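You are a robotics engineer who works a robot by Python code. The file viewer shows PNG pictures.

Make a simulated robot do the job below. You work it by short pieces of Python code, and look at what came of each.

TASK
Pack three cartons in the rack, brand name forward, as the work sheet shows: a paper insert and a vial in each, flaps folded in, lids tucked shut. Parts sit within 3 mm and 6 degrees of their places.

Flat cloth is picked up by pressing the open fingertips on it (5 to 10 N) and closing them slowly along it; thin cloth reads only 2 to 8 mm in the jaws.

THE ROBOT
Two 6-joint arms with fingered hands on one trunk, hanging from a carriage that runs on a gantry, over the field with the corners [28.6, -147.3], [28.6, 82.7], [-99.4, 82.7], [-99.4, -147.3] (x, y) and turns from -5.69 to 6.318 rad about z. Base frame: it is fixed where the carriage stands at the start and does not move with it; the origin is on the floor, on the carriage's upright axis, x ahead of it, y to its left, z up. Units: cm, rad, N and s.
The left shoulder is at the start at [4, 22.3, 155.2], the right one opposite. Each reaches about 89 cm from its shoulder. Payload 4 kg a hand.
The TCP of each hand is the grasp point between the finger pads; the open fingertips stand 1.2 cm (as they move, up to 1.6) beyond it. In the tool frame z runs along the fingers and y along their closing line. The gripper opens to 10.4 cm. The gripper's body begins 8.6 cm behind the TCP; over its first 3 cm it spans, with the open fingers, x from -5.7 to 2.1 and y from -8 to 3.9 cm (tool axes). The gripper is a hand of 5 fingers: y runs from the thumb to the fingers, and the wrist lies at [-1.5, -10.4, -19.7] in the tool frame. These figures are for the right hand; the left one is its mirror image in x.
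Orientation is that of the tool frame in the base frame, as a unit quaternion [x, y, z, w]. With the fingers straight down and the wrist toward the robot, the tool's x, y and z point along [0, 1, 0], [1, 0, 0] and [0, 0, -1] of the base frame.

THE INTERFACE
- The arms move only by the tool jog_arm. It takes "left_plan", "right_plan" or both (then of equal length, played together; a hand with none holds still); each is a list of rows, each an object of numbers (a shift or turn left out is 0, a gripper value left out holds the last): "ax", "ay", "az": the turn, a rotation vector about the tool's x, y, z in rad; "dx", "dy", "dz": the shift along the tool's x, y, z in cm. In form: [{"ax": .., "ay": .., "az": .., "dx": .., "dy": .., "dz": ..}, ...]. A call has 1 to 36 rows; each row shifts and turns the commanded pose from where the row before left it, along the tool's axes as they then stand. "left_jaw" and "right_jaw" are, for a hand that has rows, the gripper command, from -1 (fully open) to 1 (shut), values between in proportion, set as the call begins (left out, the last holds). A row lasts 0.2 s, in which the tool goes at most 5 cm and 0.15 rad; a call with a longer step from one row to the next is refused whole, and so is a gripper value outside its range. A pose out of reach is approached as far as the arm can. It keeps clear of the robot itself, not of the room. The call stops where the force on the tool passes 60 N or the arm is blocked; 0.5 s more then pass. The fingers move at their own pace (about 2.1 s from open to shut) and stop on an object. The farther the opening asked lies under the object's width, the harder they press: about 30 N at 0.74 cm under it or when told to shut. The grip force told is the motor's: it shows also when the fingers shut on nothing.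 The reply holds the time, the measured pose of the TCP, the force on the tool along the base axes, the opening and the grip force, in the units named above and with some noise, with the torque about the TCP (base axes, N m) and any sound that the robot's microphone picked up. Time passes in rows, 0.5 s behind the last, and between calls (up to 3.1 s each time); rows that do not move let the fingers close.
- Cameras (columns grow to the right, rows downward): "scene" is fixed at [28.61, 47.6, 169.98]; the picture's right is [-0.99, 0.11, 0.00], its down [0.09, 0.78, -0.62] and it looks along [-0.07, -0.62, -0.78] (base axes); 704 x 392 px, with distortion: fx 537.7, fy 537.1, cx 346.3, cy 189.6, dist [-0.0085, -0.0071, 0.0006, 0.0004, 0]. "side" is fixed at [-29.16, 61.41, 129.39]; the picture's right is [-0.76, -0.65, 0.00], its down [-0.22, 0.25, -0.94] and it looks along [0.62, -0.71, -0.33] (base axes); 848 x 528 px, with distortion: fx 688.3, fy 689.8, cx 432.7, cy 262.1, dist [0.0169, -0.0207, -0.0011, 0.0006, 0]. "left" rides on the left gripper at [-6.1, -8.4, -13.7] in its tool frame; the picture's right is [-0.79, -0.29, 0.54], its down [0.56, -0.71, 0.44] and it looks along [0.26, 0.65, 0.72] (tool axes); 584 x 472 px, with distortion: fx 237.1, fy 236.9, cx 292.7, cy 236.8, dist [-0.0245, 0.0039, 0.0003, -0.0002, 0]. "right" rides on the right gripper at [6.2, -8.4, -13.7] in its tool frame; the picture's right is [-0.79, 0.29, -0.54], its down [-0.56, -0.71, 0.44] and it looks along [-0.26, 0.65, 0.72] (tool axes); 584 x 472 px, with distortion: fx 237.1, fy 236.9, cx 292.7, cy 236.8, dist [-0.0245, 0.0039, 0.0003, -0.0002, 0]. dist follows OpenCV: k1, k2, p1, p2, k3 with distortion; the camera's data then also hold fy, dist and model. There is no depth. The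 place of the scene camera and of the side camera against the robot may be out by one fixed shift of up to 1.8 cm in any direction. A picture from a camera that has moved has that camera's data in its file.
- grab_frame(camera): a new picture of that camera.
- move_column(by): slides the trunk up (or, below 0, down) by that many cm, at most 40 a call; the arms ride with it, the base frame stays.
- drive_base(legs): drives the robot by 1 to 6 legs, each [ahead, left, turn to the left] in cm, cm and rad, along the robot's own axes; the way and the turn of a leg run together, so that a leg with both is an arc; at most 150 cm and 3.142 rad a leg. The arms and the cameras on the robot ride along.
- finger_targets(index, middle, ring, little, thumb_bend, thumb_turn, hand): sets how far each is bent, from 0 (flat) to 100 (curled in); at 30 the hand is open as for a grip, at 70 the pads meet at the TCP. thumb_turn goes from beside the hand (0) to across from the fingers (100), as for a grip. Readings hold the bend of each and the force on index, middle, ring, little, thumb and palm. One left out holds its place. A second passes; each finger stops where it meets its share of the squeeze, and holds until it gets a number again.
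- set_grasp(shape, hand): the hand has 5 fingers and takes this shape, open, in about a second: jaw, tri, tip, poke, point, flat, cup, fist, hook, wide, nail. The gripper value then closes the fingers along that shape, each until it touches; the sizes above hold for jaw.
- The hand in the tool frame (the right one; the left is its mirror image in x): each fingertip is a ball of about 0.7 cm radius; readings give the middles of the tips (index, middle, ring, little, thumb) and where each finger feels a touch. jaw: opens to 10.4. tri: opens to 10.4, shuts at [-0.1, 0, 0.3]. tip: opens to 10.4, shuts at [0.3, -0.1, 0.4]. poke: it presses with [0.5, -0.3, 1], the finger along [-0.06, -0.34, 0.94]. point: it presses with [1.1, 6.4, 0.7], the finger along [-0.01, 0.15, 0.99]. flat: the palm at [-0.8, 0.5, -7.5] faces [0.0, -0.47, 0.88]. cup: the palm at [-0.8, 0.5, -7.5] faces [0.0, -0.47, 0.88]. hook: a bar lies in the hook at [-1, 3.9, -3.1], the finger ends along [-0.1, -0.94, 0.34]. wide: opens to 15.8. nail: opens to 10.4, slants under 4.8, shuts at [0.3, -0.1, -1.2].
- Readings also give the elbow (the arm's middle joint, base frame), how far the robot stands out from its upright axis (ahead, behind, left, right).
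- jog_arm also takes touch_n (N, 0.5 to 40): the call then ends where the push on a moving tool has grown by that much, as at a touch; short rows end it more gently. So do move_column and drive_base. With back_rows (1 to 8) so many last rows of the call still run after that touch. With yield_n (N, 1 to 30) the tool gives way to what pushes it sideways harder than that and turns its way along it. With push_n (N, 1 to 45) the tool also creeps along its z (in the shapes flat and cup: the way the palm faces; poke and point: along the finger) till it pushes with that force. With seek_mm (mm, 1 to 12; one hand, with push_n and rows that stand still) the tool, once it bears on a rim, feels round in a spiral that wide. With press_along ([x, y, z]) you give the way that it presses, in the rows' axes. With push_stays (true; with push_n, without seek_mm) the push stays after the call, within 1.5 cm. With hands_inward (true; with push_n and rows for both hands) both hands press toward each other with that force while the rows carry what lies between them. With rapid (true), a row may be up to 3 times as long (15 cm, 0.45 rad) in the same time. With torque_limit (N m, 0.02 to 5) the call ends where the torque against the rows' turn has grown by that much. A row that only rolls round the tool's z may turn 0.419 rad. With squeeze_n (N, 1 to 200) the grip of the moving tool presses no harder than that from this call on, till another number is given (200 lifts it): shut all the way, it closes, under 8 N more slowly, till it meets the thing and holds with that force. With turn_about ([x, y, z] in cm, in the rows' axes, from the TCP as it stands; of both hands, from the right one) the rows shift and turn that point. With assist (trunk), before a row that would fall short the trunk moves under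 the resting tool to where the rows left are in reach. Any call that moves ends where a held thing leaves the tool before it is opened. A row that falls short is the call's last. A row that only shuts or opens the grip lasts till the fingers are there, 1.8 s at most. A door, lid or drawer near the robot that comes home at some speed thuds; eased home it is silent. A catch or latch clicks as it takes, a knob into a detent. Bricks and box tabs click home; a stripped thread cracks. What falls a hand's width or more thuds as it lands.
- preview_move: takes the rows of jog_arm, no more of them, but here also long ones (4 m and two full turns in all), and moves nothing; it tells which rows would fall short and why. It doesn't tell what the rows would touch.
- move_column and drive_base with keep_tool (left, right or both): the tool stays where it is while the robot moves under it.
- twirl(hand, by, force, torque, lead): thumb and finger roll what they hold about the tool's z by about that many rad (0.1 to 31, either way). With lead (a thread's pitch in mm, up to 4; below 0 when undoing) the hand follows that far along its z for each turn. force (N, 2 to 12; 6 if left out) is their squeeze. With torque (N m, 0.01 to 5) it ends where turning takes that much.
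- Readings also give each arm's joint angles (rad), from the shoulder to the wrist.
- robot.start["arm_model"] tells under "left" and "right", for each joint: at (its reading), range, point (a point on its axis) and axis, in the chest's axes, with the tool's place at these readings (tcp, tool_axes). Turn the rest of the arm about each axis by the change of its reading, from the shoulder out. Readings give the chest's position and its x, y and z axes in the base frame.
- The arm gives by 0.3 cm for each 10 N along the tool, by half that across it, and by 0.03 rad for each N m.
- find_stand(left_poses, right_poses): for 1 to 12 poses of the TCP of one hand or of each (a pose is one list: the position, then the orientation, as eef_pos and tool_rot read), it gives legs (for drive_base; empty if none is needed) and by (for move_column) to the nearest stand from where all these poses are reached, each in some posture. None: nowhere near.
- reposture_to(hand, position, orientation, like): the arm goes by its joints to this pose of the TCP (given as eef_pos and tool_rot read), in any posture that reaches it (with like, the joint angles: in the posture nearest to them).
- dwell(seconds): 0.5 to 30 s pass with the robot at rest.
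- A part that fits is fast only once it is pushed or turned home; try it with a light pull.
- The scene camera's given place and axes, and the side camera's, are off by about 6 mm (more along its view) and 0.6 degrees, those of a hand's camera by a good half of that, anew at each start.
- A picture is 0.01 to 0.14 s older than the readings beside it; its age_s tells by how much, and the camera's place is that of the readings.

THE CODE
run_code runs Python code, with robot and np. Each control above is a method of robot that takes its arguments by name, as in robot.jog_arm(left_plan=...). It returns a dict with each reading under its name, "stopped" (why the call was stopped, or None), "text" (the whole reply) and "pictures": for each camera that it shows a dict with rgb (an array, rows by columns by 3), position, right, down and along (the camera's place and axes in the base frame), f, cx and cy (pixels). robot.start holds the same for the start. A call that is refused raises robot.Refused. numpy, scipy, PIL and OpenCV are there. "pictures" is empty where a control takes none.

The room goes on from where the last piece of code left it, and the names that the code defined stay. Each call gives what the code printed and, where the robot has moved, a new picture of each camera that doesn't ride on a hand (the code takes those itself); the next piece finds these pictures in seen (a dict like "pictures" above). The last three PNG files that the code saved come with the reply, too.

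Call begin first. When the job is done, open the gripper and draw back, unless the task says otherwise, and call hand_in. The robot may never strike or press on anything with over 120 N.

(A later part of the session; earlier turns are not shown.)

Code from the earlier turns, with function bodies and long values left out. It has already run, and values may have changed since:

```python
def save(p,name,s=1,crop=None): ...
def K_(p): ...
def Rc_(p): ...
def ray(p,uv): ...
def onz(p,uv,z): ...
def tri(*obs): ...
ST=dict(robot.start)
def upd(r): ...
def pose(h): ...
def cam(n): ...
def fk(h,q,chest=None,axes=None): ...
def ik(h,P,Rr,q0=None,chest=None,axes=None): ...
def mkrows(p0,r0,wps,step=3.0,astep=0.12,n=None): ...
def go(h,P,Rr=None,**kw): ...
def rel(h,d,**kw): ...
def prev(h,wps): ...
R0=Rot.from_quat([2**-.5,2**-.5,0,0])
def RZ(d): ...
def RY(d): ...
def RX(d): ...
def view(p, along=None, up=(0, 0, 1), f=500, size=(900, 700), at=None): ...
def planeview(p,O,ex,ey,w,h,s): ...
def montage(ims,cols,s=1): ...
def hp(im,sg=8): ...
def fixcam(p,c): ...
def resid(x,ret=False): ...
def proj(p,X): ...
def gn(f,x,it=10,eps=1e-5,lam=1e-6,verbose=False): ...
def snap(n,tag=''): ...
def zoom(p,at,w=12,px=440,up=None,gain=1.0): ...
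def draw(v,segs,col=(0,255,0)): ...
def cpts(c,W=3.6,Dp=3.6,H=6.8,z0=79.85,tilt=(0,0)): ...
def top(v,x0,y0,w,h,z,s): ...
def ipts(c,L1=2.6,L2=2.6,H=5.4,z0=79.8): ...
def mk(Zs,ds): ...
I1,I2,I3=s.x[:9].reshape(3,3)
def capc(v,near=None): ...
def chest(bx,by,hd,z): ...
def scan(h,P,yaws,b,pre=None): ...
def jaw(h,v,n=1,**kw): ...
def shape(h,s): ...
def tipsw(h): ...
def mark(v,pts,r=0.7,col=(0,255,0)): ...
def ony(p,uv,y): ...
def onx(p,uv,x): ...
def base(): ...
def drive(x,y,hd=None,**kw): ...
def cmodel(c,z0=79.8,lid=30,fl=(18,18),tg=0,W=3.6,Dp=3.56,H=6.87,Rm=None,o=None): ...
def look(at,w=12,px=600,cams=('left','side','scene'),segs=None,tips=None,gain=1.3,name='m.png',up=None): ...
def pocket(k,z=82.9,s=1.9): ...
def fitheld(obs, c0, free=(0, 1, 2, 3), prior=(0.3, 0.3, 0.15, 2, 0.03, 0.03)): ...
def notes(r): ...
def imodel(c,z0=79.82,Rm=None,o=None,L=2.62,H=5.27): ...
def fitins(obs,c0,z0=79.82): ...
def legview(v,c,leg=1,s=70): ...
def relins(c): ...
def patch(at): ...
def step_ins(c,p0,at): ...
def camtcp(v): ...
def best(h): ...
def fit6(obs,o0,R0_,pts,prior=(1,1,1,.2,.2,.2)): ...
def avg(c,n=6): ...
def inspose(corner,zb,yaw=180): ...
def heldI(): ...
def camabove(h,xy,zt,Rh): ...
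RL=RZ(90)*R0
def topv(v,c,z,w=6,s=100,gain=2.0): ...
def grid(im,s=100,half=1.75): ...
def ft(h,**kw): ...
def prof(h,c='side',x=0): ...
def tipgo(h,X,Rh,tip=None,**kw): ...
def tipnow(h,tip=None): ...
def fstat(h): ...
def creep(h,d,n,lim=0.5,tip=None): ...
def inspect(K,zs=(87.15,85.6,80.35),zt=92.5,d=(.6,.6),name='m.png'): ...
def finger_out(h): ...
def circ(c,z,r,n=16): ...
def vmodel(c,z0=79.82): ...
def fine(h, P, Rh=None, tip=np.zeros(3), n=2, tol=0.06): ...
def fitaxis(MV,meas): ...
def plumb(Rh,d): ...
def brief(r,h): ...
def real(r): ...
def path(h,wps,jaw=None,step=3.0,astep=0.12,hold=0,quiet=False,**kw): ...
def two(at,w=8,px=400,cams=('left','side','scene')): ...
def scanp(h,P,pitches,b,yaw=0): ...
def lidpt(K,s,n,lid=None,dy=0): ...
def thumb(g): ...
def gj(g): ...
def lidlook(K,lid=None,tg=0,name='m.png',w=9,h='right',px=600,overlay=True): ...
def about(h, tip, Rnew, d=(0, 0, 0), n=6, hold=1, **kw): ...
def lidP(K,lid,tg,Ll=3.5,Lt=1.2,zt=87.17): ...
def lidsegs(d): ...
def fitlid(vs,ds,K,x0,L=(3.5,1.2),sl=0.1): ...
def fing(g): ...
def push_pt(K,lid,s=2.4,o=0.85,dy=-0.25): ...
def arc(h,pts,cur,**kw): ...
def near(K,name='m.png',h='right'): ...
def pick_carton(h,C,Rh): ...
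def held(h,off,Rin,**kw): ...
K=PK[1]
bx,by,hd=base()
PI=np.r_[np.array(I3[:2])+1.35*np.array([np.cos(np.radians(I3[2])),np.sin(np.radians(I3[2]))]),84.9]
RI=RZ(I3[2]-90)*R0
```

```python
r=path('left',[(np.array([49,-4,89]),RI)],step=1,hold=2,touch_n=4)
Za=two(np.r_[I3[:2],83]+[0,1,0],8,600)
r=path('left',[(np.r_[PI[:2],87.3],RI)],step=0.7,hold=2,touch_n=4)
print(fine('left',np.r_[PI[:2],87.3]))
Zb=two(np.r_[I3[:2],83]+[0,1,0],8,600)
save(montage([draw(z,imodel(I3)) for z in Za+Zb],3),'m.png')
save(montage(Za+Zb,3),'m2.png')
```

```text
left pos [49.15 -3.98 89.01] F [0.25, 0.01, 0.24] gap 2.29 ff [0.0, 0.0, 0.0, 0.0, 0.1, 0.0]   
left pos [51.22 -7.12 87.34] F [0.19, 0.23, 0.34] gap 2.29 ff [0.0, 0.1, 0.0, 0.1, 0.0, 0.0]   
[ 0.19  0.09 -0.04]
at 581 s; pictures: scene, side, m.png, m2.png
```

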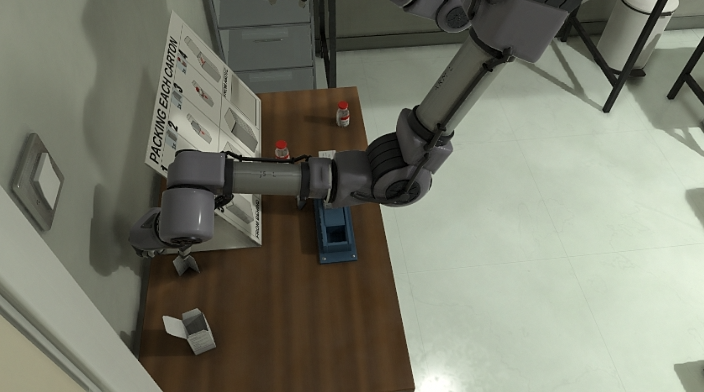

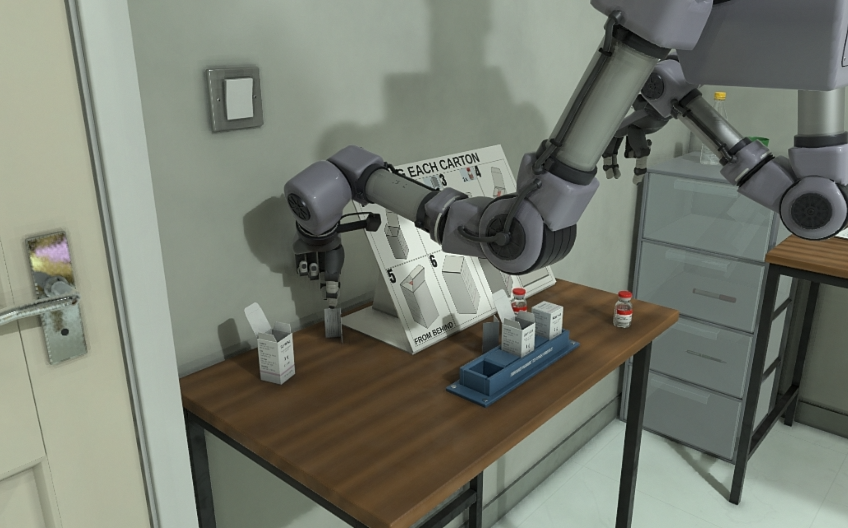

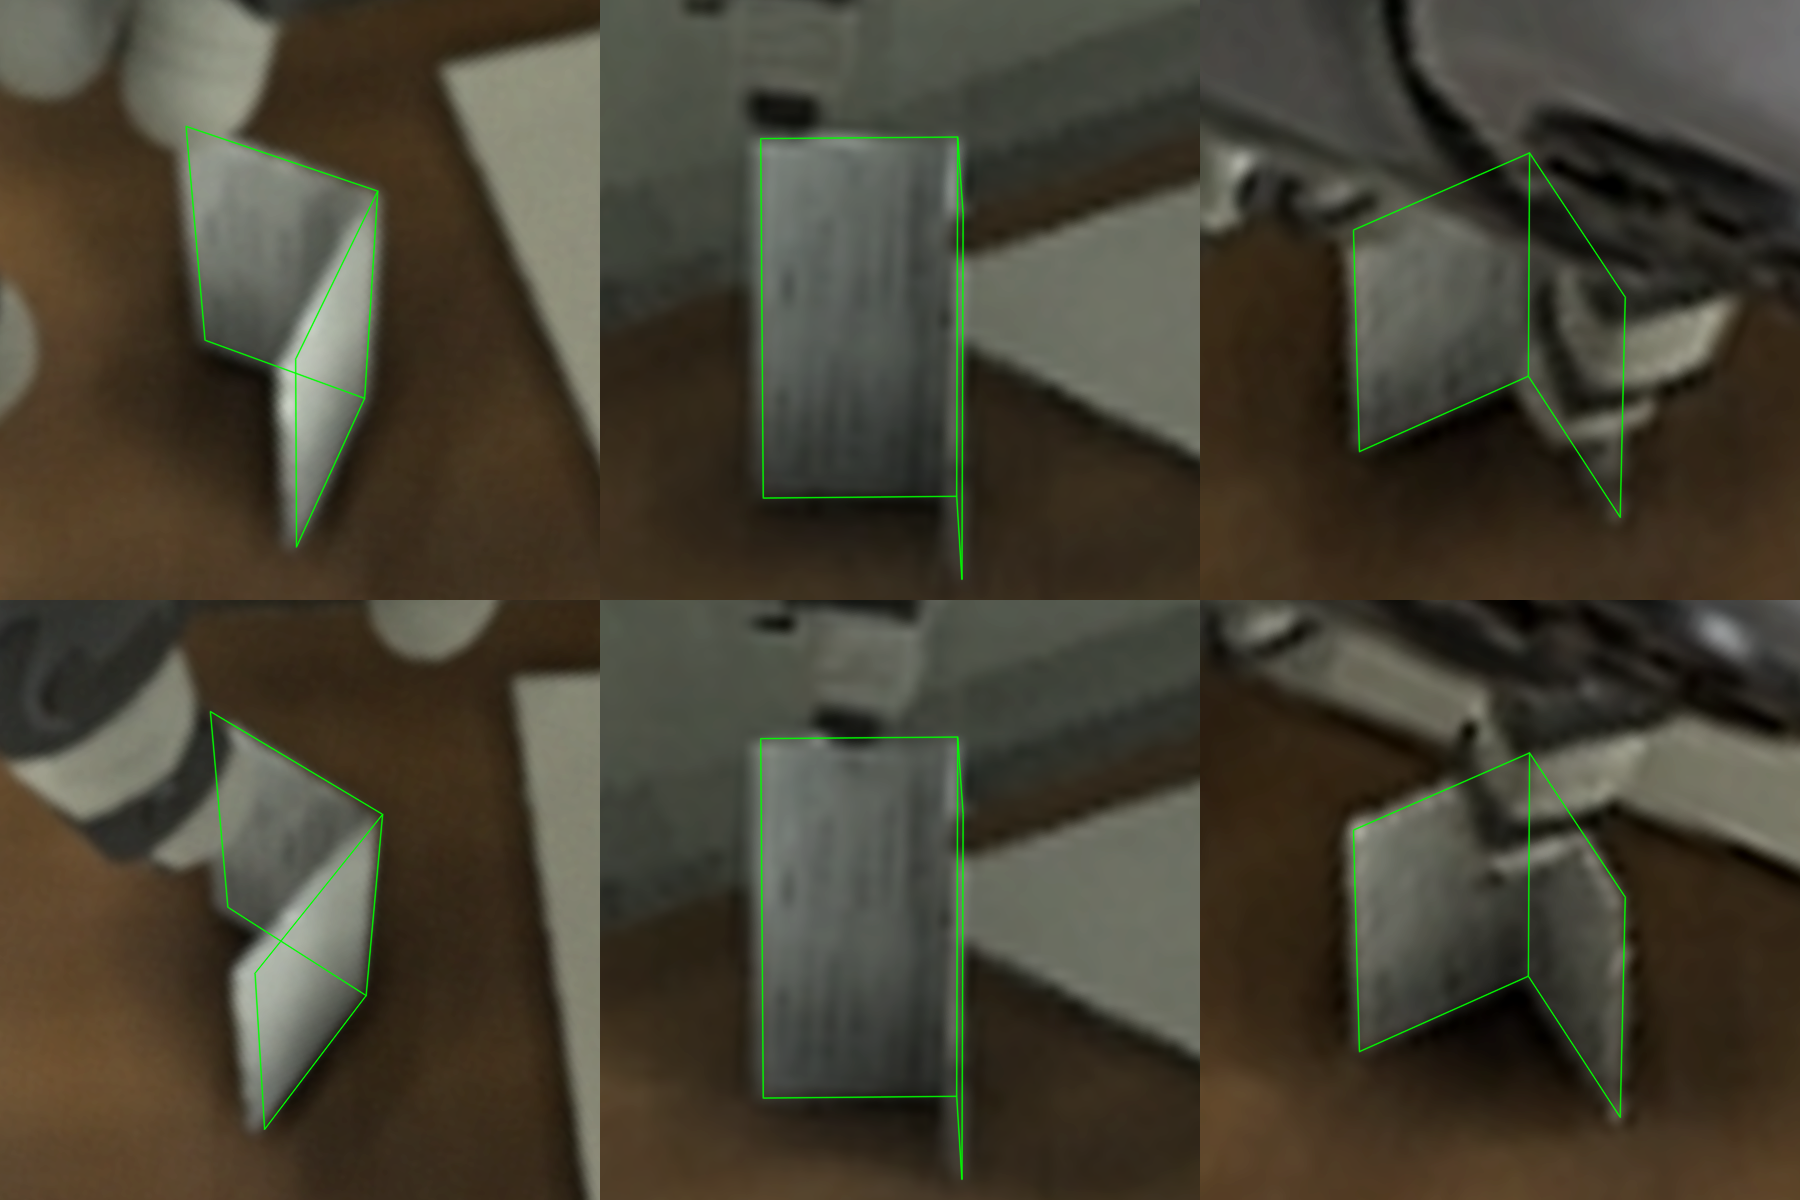

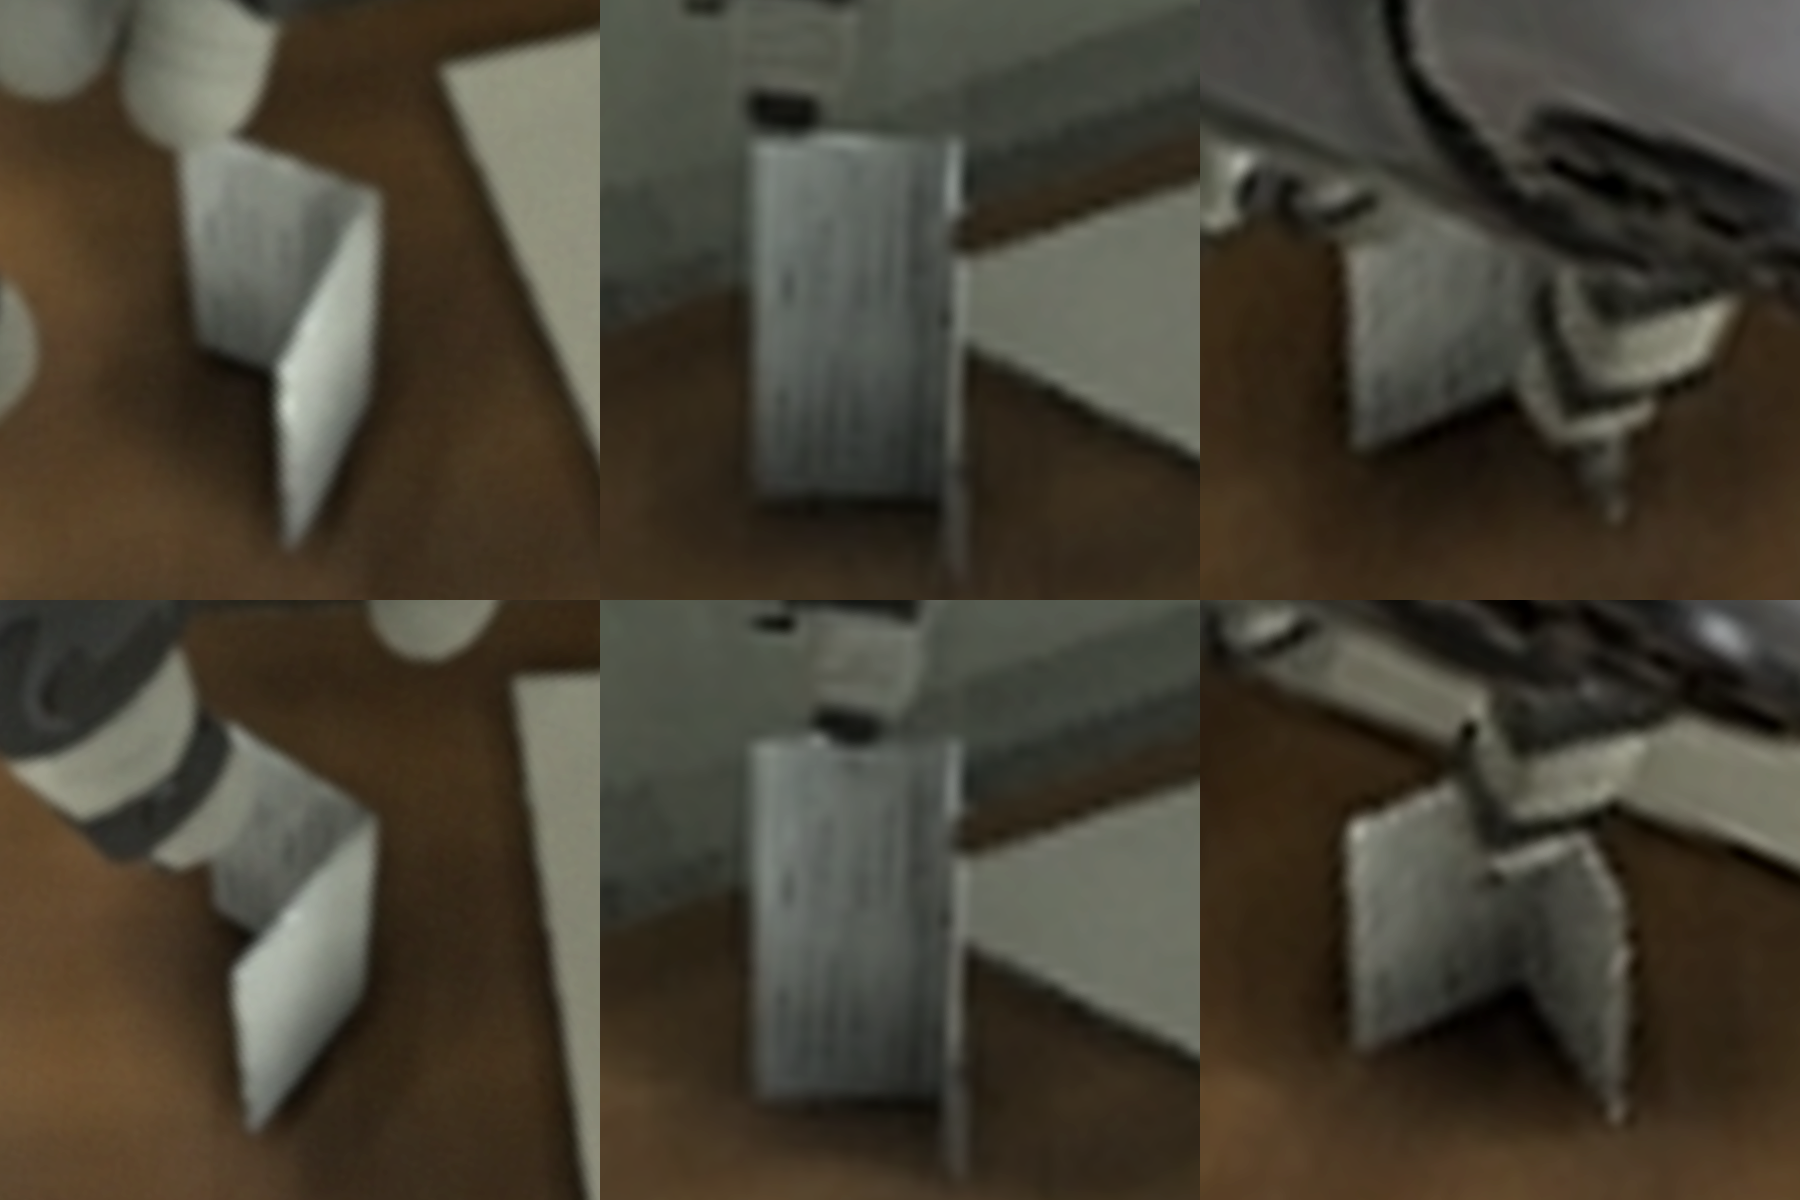

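```python
obs=mk([Za[0],Zb[0],Zb[1],Zb[2]],[{'ct':(380,190),'2t':(286,365),'2b':(291,548),'cb':(370,398),'1b':(200,342)},
 {'ct':(379,215),'2t':(241,372),'2b':(256,530),'cb':(366,395)},
 {'1t':(154,141),'ct':(359,138),'1b':(158,498),'2b':(358,578)},
 {'1t':(150,225),'1b':(158,452),'2b':(418,520),'2t':(422,298)}])
I3n=fitins(obs,np.array(I3));relins(I3n)
p,q=best('left');print(RZ(I3n[2]).inv().apply(p-np.r_[I3n[:2],85.09]))
```

```text
insert [50.46 -8.06 49.93] 0.03154205883753698
tips in insert frame [[0.71, -1.84, 1.75], [2.46, -1.91, 1.72], [1.41, 1.9, 1.83]]
[1.45 0.01 2.18]
at 581 s; pictures: none, as the robot has not moved
```

```python
I3=I3n
at=np.r_[I3[:2],81.5]+[0,1,0]
p0=patch(at)
for i in range(6):
    r=rel('left',[0,0,-0.39],step=0.2,hold=0,quiet=True)
    d=np.abs(patch(at)-p0);print(pose('left')[0],ST['left_finger forces'],round(float(d.mean()),2),round(float(d.max()),1))
    if fstat('left')>0.35 or d.max()>35: break
relins(I3)
p,q=best('left');print(RZ(I3[2]).inv().apply(p-np.r_[I3[:2],85.09]))
Zc=two(np.r_[I3[:2],83.5]+[0,1,0],8,600)
save(montage([draw(z,imodel(I3)) for z in Zc],3),'m.png')
```

```text
[51.42 -7.03 86.81] [0.0, 0.0, 0.0, 0.0, 0.1, 0.0] 1.18 8.8
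[51.41 -6.93 86.6 ] [0.0, 0.1, 0.0, 0.0, 0.0, 0.1] 1.73 10.3
[51.45 -6.91 86.01] [0.1, 0.0, 0.0, 0.1, 0.1, 0.1] 2.56 14.8
[51.41 -7.09 85.71] [0.1, 0.0, 0.0, 0.0, 0.0, 0.0] 3.35 28.4
[51.41 -6.96 85.21] [0.0, 0.0, 0.1, 0.0, 0.0, 0.1] 5.94 70.6
tips in insert frame [[0.74, -1.87, -0.28], [2.49, -1.94, -0.3], [1.43, 1.87, -0.21]]
[1.45 0.03 0.19]
at 584 s; pictures: scene, side, m.png
```

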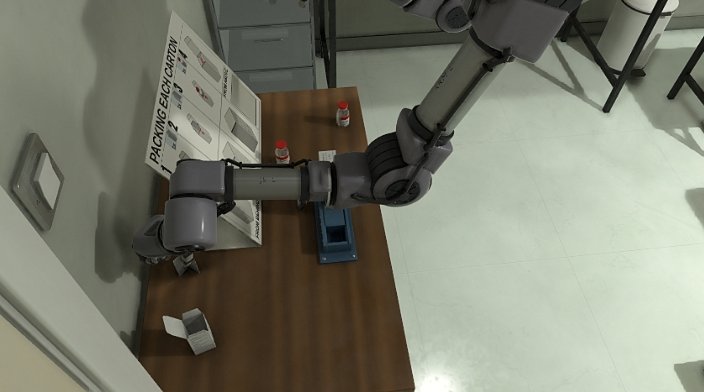

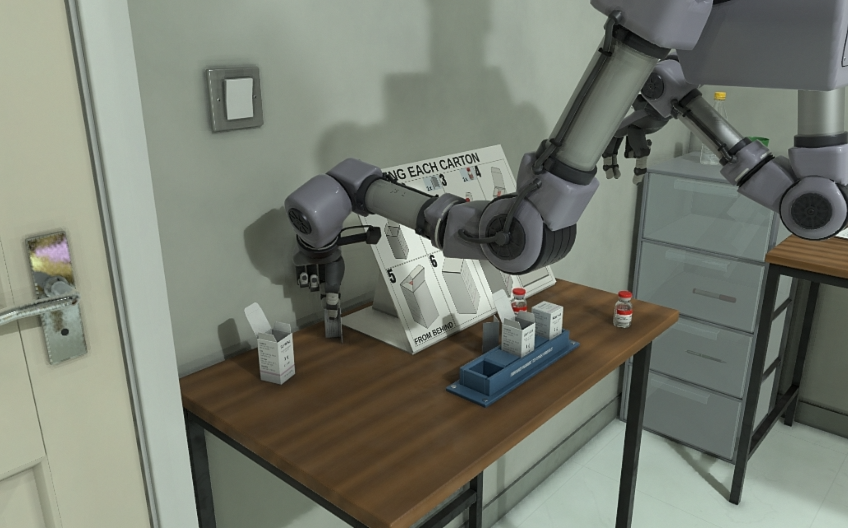

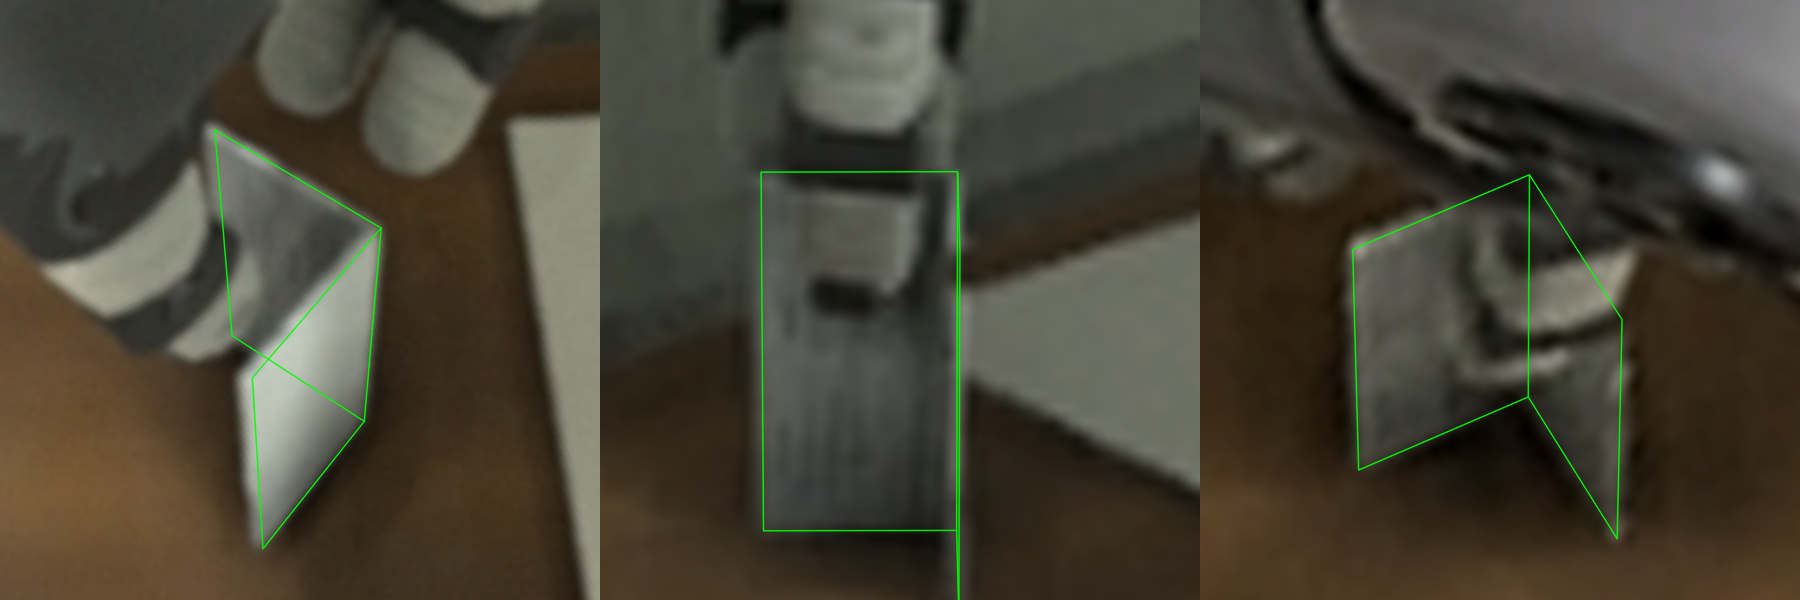

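```python
r=rel('left',[0,0,-0.36],step=0.2,hold=0,quiet=True)
relins(I3)
ims=[]
for v in (.63,.71,.79,.87):
    jaw('left',v,2);print(v,ST['left_finger_gap'],ST['left_finger forces'])
    ims.append(draw(zoom(snap('left'),np.r_[I3[:2],83.5]+[0,1,0],8,450,gain=1.4),imodel(I3)))
save(montage(ims,4),'m.png');relins(I3)
```

```text
tips in insert frame [[0.68, -1.91, -0.44], [2.43, -1.98, -0.46], [1.37, 1.83, -0.37]]
0.63 2.17 [0.0, 0.0, 0.0, 0.0, 0.0, 0.0]
0.71 1.53 [0.0, 0.0, 0.0, 0.0, 0.1, 0.1]
0.79 1.04 [0.1, 0.0, 0.1, 0.1, 0.0, 0.0]
0.87 0.81 [0.1, 0.0, 0.0, 0.0, 0.1, 0.0]
tips in insert frame [[0.85, -1.04, -0.41], [2.41, -1.02, -0.4], [1.4, 0.88, -0.21]]
at 589 s; pictures: scene, side, m.png
```

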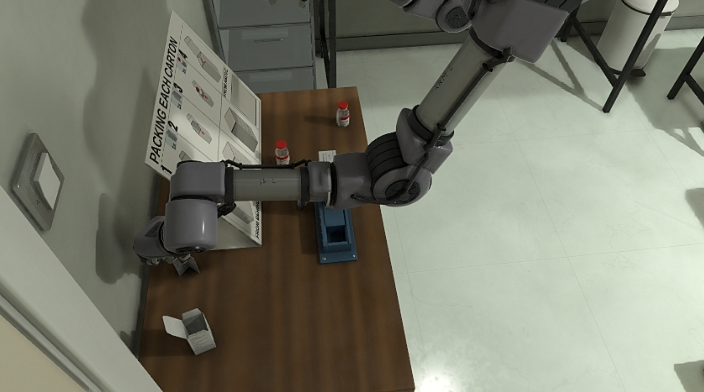

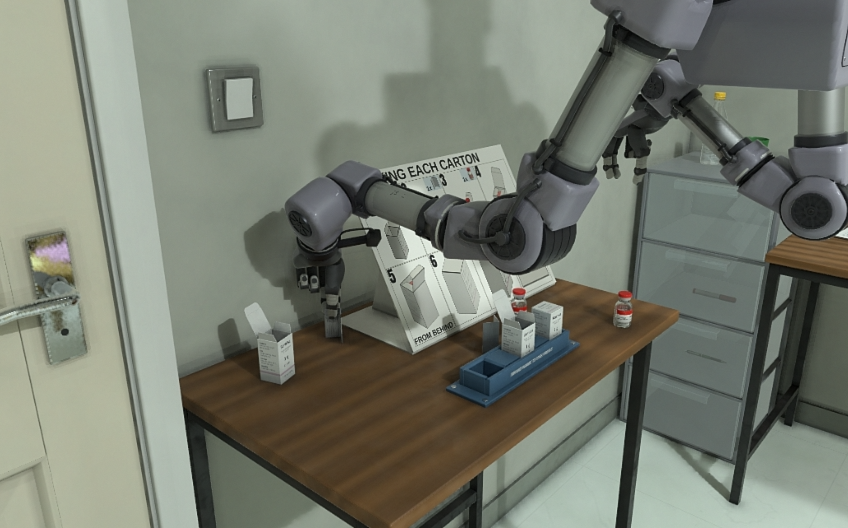

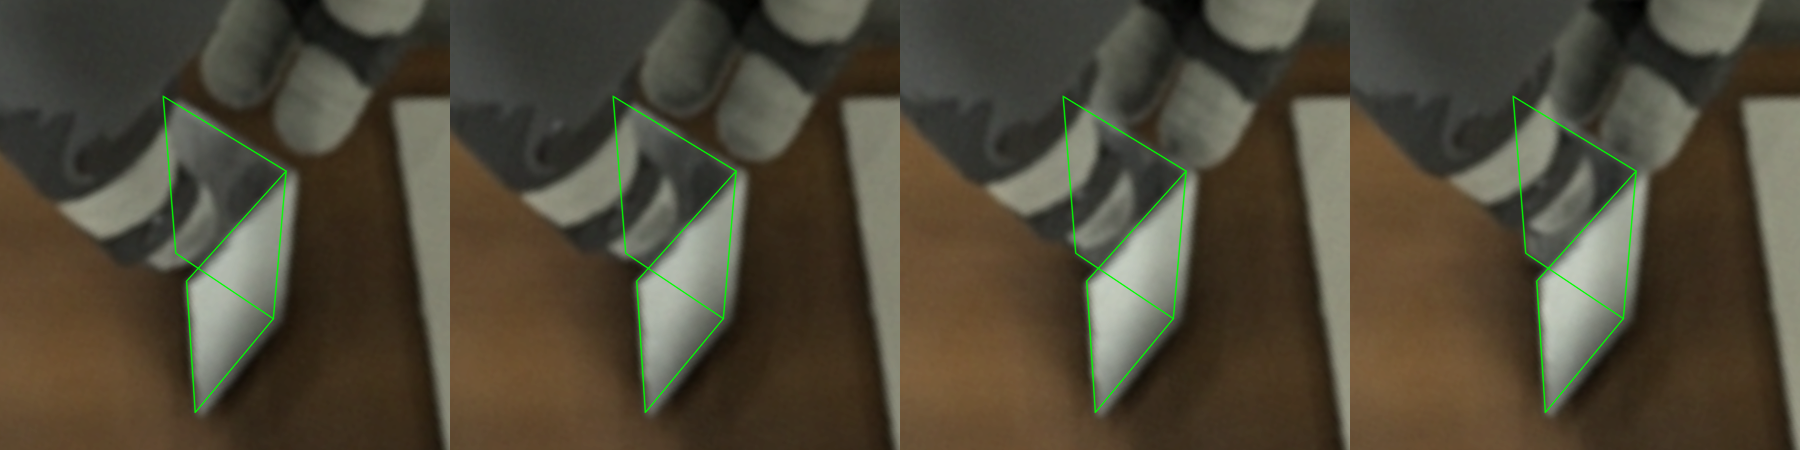

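```python
r=jaw('left',1,6,squeeze_n=3);brief(r,'left')
Zd=two(np.r_[I3[:2],83.5]+[0,1,0],8,600)
pg,qg=best('left');offI=qg.inv().apply(np.r_[I3[:2],79.82]-pg);RinI=qg.inv()*RZ(I3[2]);print(offI,RinI.as_euler('ZYX',degrees=True))
r=rel('left',[0,0,2],step=0.4,hold=2)
o,Rm=heldI()
Ze=two(o+[0,1,3.3],8,600)
save(montage([draw(z,imodel(I3)) for z in Zd]+[draw(z,imodel(None,Rm=Rm,o=o)) for z in Ze],3),'m.png')
```

```text
left pos [51.39 -7.02 85.05] F [0.25, 0.0, 0.1] gap 0.0 ff [1.4, 1.0, 0.1, 0.0, 2.4, 0.1]   [[-0.59, 0.11, 0.31], [0.98, -0.06, 0.43], None, None, [0.06, -0.12, 0.28]]
[-1.32 -0.03  5.17] [  0.6   -0.03 179.96]
left pos [51.46 -6.93 86.91] F [-0.43, -0.01, -0.33] gap 0.0 ff [1.4, 1.0, 0.0, 0.0, 2.4, 0.0]   [[-0.59, 0.05, 0.3], [1.08, 0.03, 0.45], None, None, [0.03, -0.12, 0.34]]
at 592 s; pictures: scene, side, m.png
```

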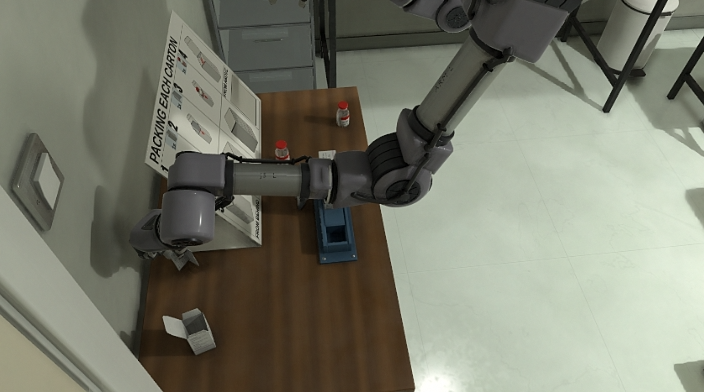

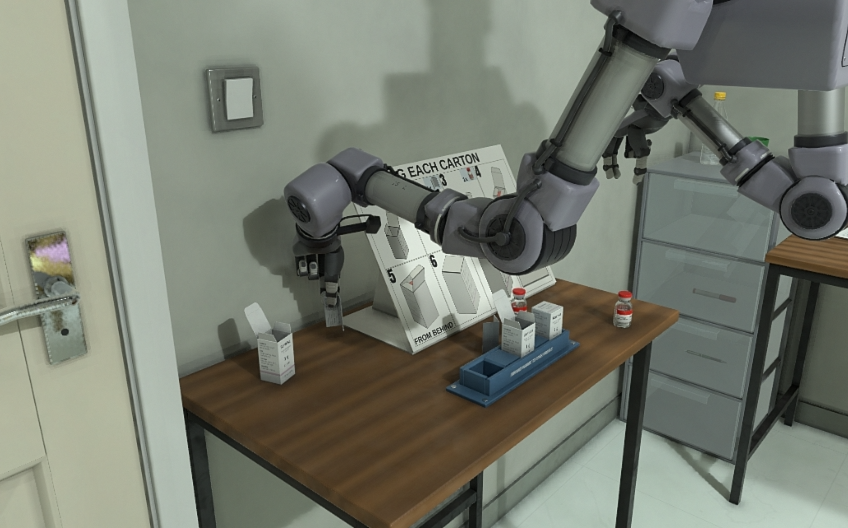

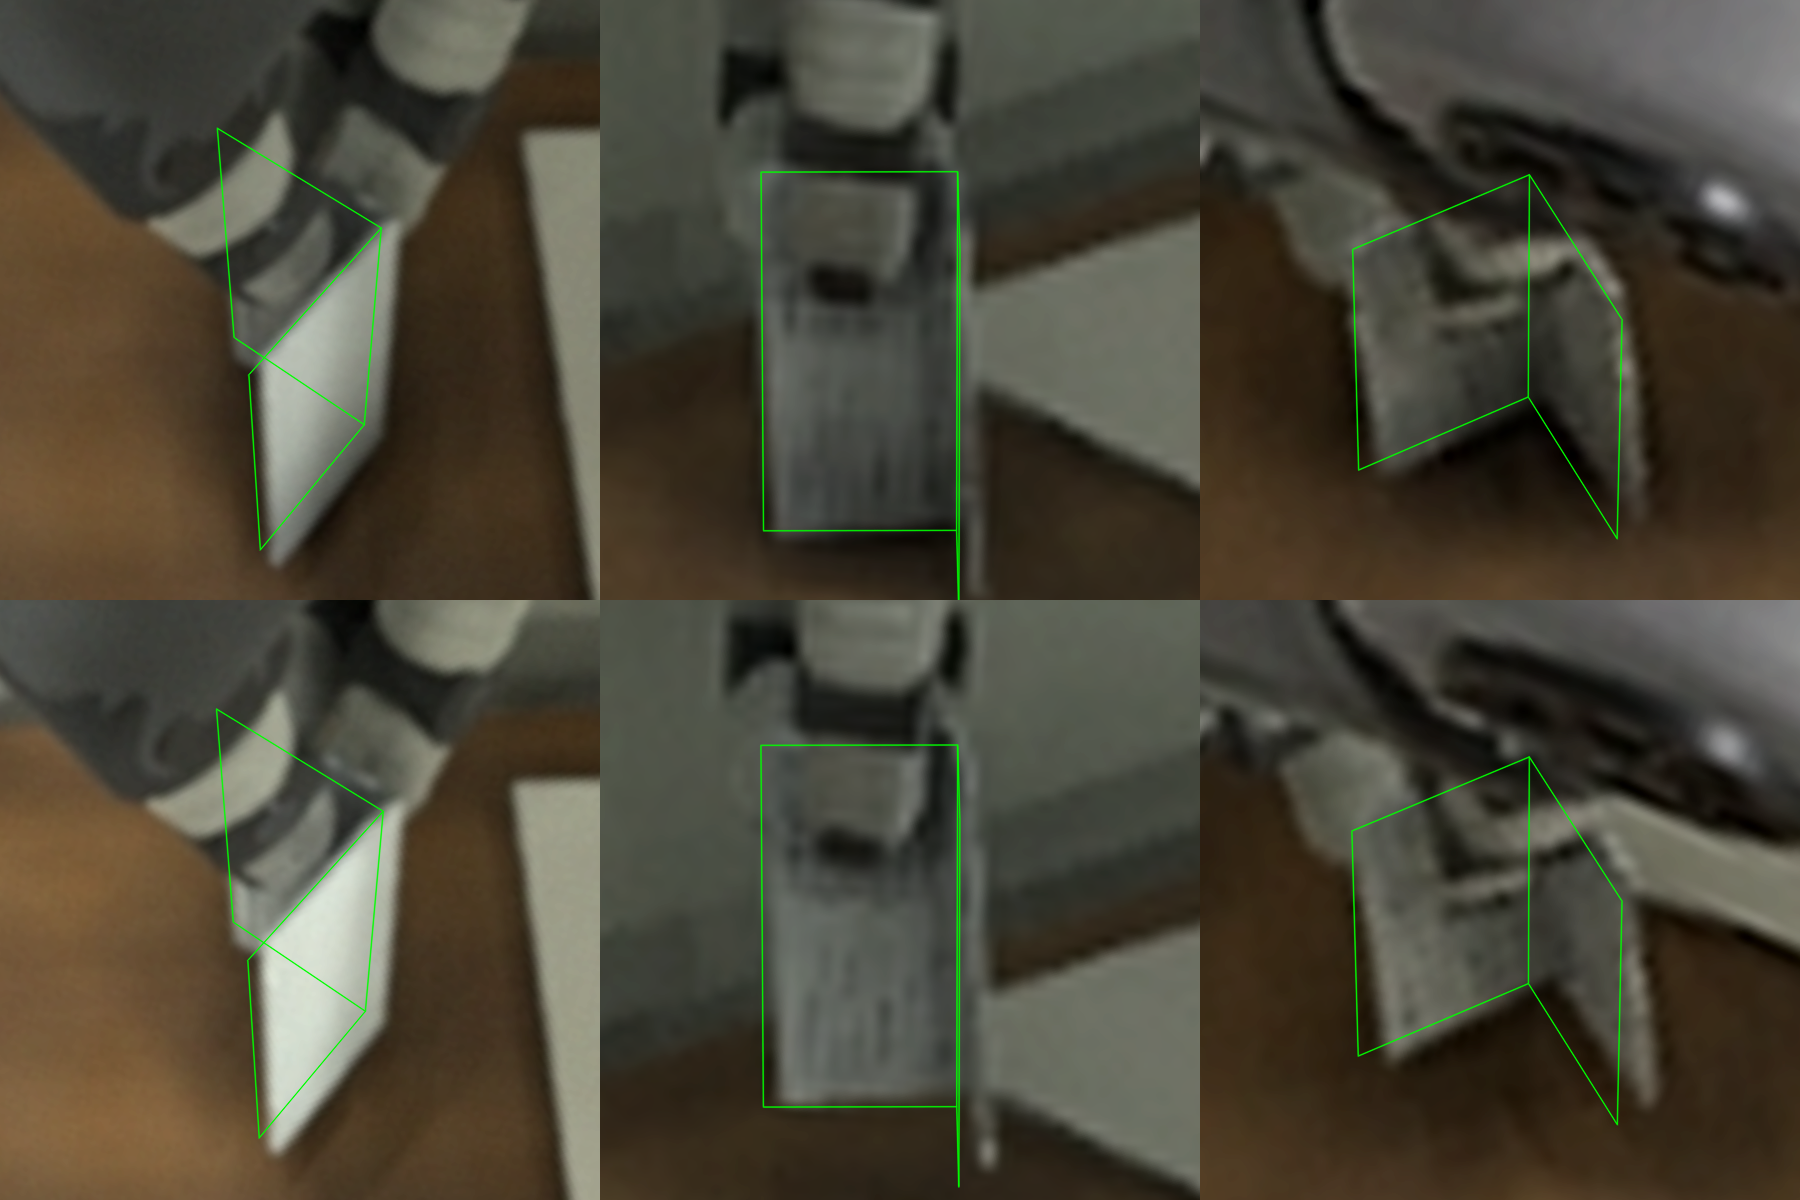

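```python
r=path('left',[(np.array([49,-4,89.5]),RI),(np.array([42,0,95]),RI),(np.array([34,0,96]),R0)],step=1.5,astep=0.08,hold=1)
r=upd(robot.move_column(by=147-ST['chest position'][2]));print(ST['chest position'],pose('left')[0],pose('right')[0])
r=drive(-20,K[1]-37,0)
print(pose('left')[0],pose('right')[0],ST['left_finger forces'])
prev('left',[(np.array([20,-18,100]),R0),(np.array([20,-18,100]),RL),(np.array([22,-18,90]),RL)])
```

```text
left pos [33.92 -0.04 96.04] F [-0.5, 0.2, -0.2] gap 0.0 ff [1.4, 1.0, 0.0, 0.0, 2.4, 0.0]   [[-0.63, 0.1, 0.32], [0.98, -0.08, 0.37], None, None, [0.05, -0.22, 0.32]]
[-5.38, -29.54, 147.02] [ 34.07  -0.01 105.1 ] [ 27.59 -61.11 111.12]
base [-20.   -55.68  -0.21] None ['left_touch: [[-0.68, 0.09, 0.44], [1.04, -0.04, 0.3], -, -, [-0.01, -0.06, 0.28]]']
[ 19.27 -25.98 105.02] [ 13.02 -87.05 111.16] [1.4, 1.0, 0.0, 0.0, 2.5, 0.1]
every row is in reach
left fingertips at the last pose, as now bent (base frame): [[22.6, -17.4, 89.7], [21.0, -17.5, 89.8], [19.3, -18.7, 96.3], [17.8, -19.0, 96.8], [22.0, -18.8, 89.9]]
at 601 s; pictures: scene, side
```

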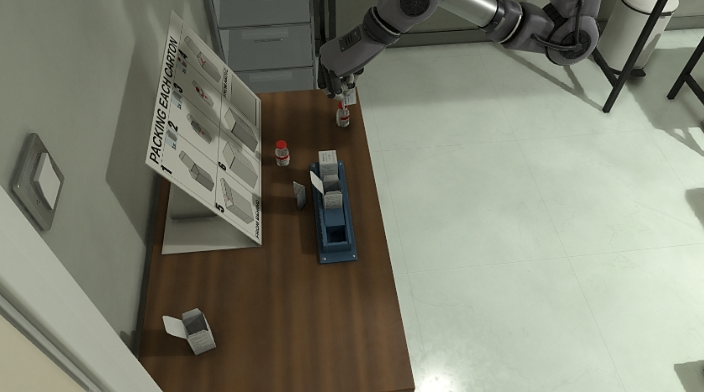

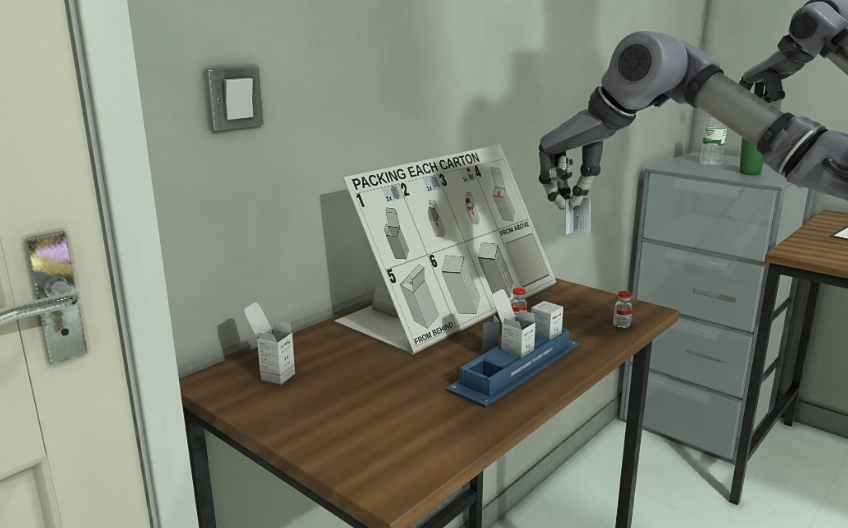

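```python
r=path('left',[(np.array([20,-18,100]),R0),(np.array([20,-18,99]),RZ(45)*R0)],step=2,astep=0.1,hold=2)
o,Rm=heldI();hA=best('left');ZA=two(o+Rm.apply([1,1,2.5]),8,600);mA=imodel(None,Rm=Rm,o=o)
r=path('left',[(np.array([20,-18,99]),RL),(np.array([21,-17.5,96]),RL)],step=2,astep=0.1,hold=2)
o,Rm=heldI();hB=best('left');ZB=two(o+Rm.apply([1,1,2.5]),8,600);mB=imodel(None,Rm=Rm,o=o)
save(montage([draw(z,mA) for z in ZA]+[draw(z,mB) for z in ZB],3),'m.png')
save(montage(ZA+ZB,3),'m2.png')
```

```text
left pos [ 19.92 -18.1   99.14] F [0.08, 0.07, 0.12] gap 0.0 ff [1.3, 1.1, 0.1, 0.1, 2.4, 0.1]   [[-0.58, 0.1, 0.34], [1.06, 0.04, 0.28], None, None, [0.0, 0.01, 0.3]]
left pos [ 20.98 -17.41  95.93] F [0.01, 0.65, -0.27] gap 0.0 ff [1.6, 1.1, 0.0, 0.1, 2.6, 0.0]   [[-0.62, 0.14, 0.38], [1.04, -0.07, 0.3], None, None, [-0.05, -0.12, 0.28]]
at 606 s; pictures: scene, side, m.png, m2.png
```

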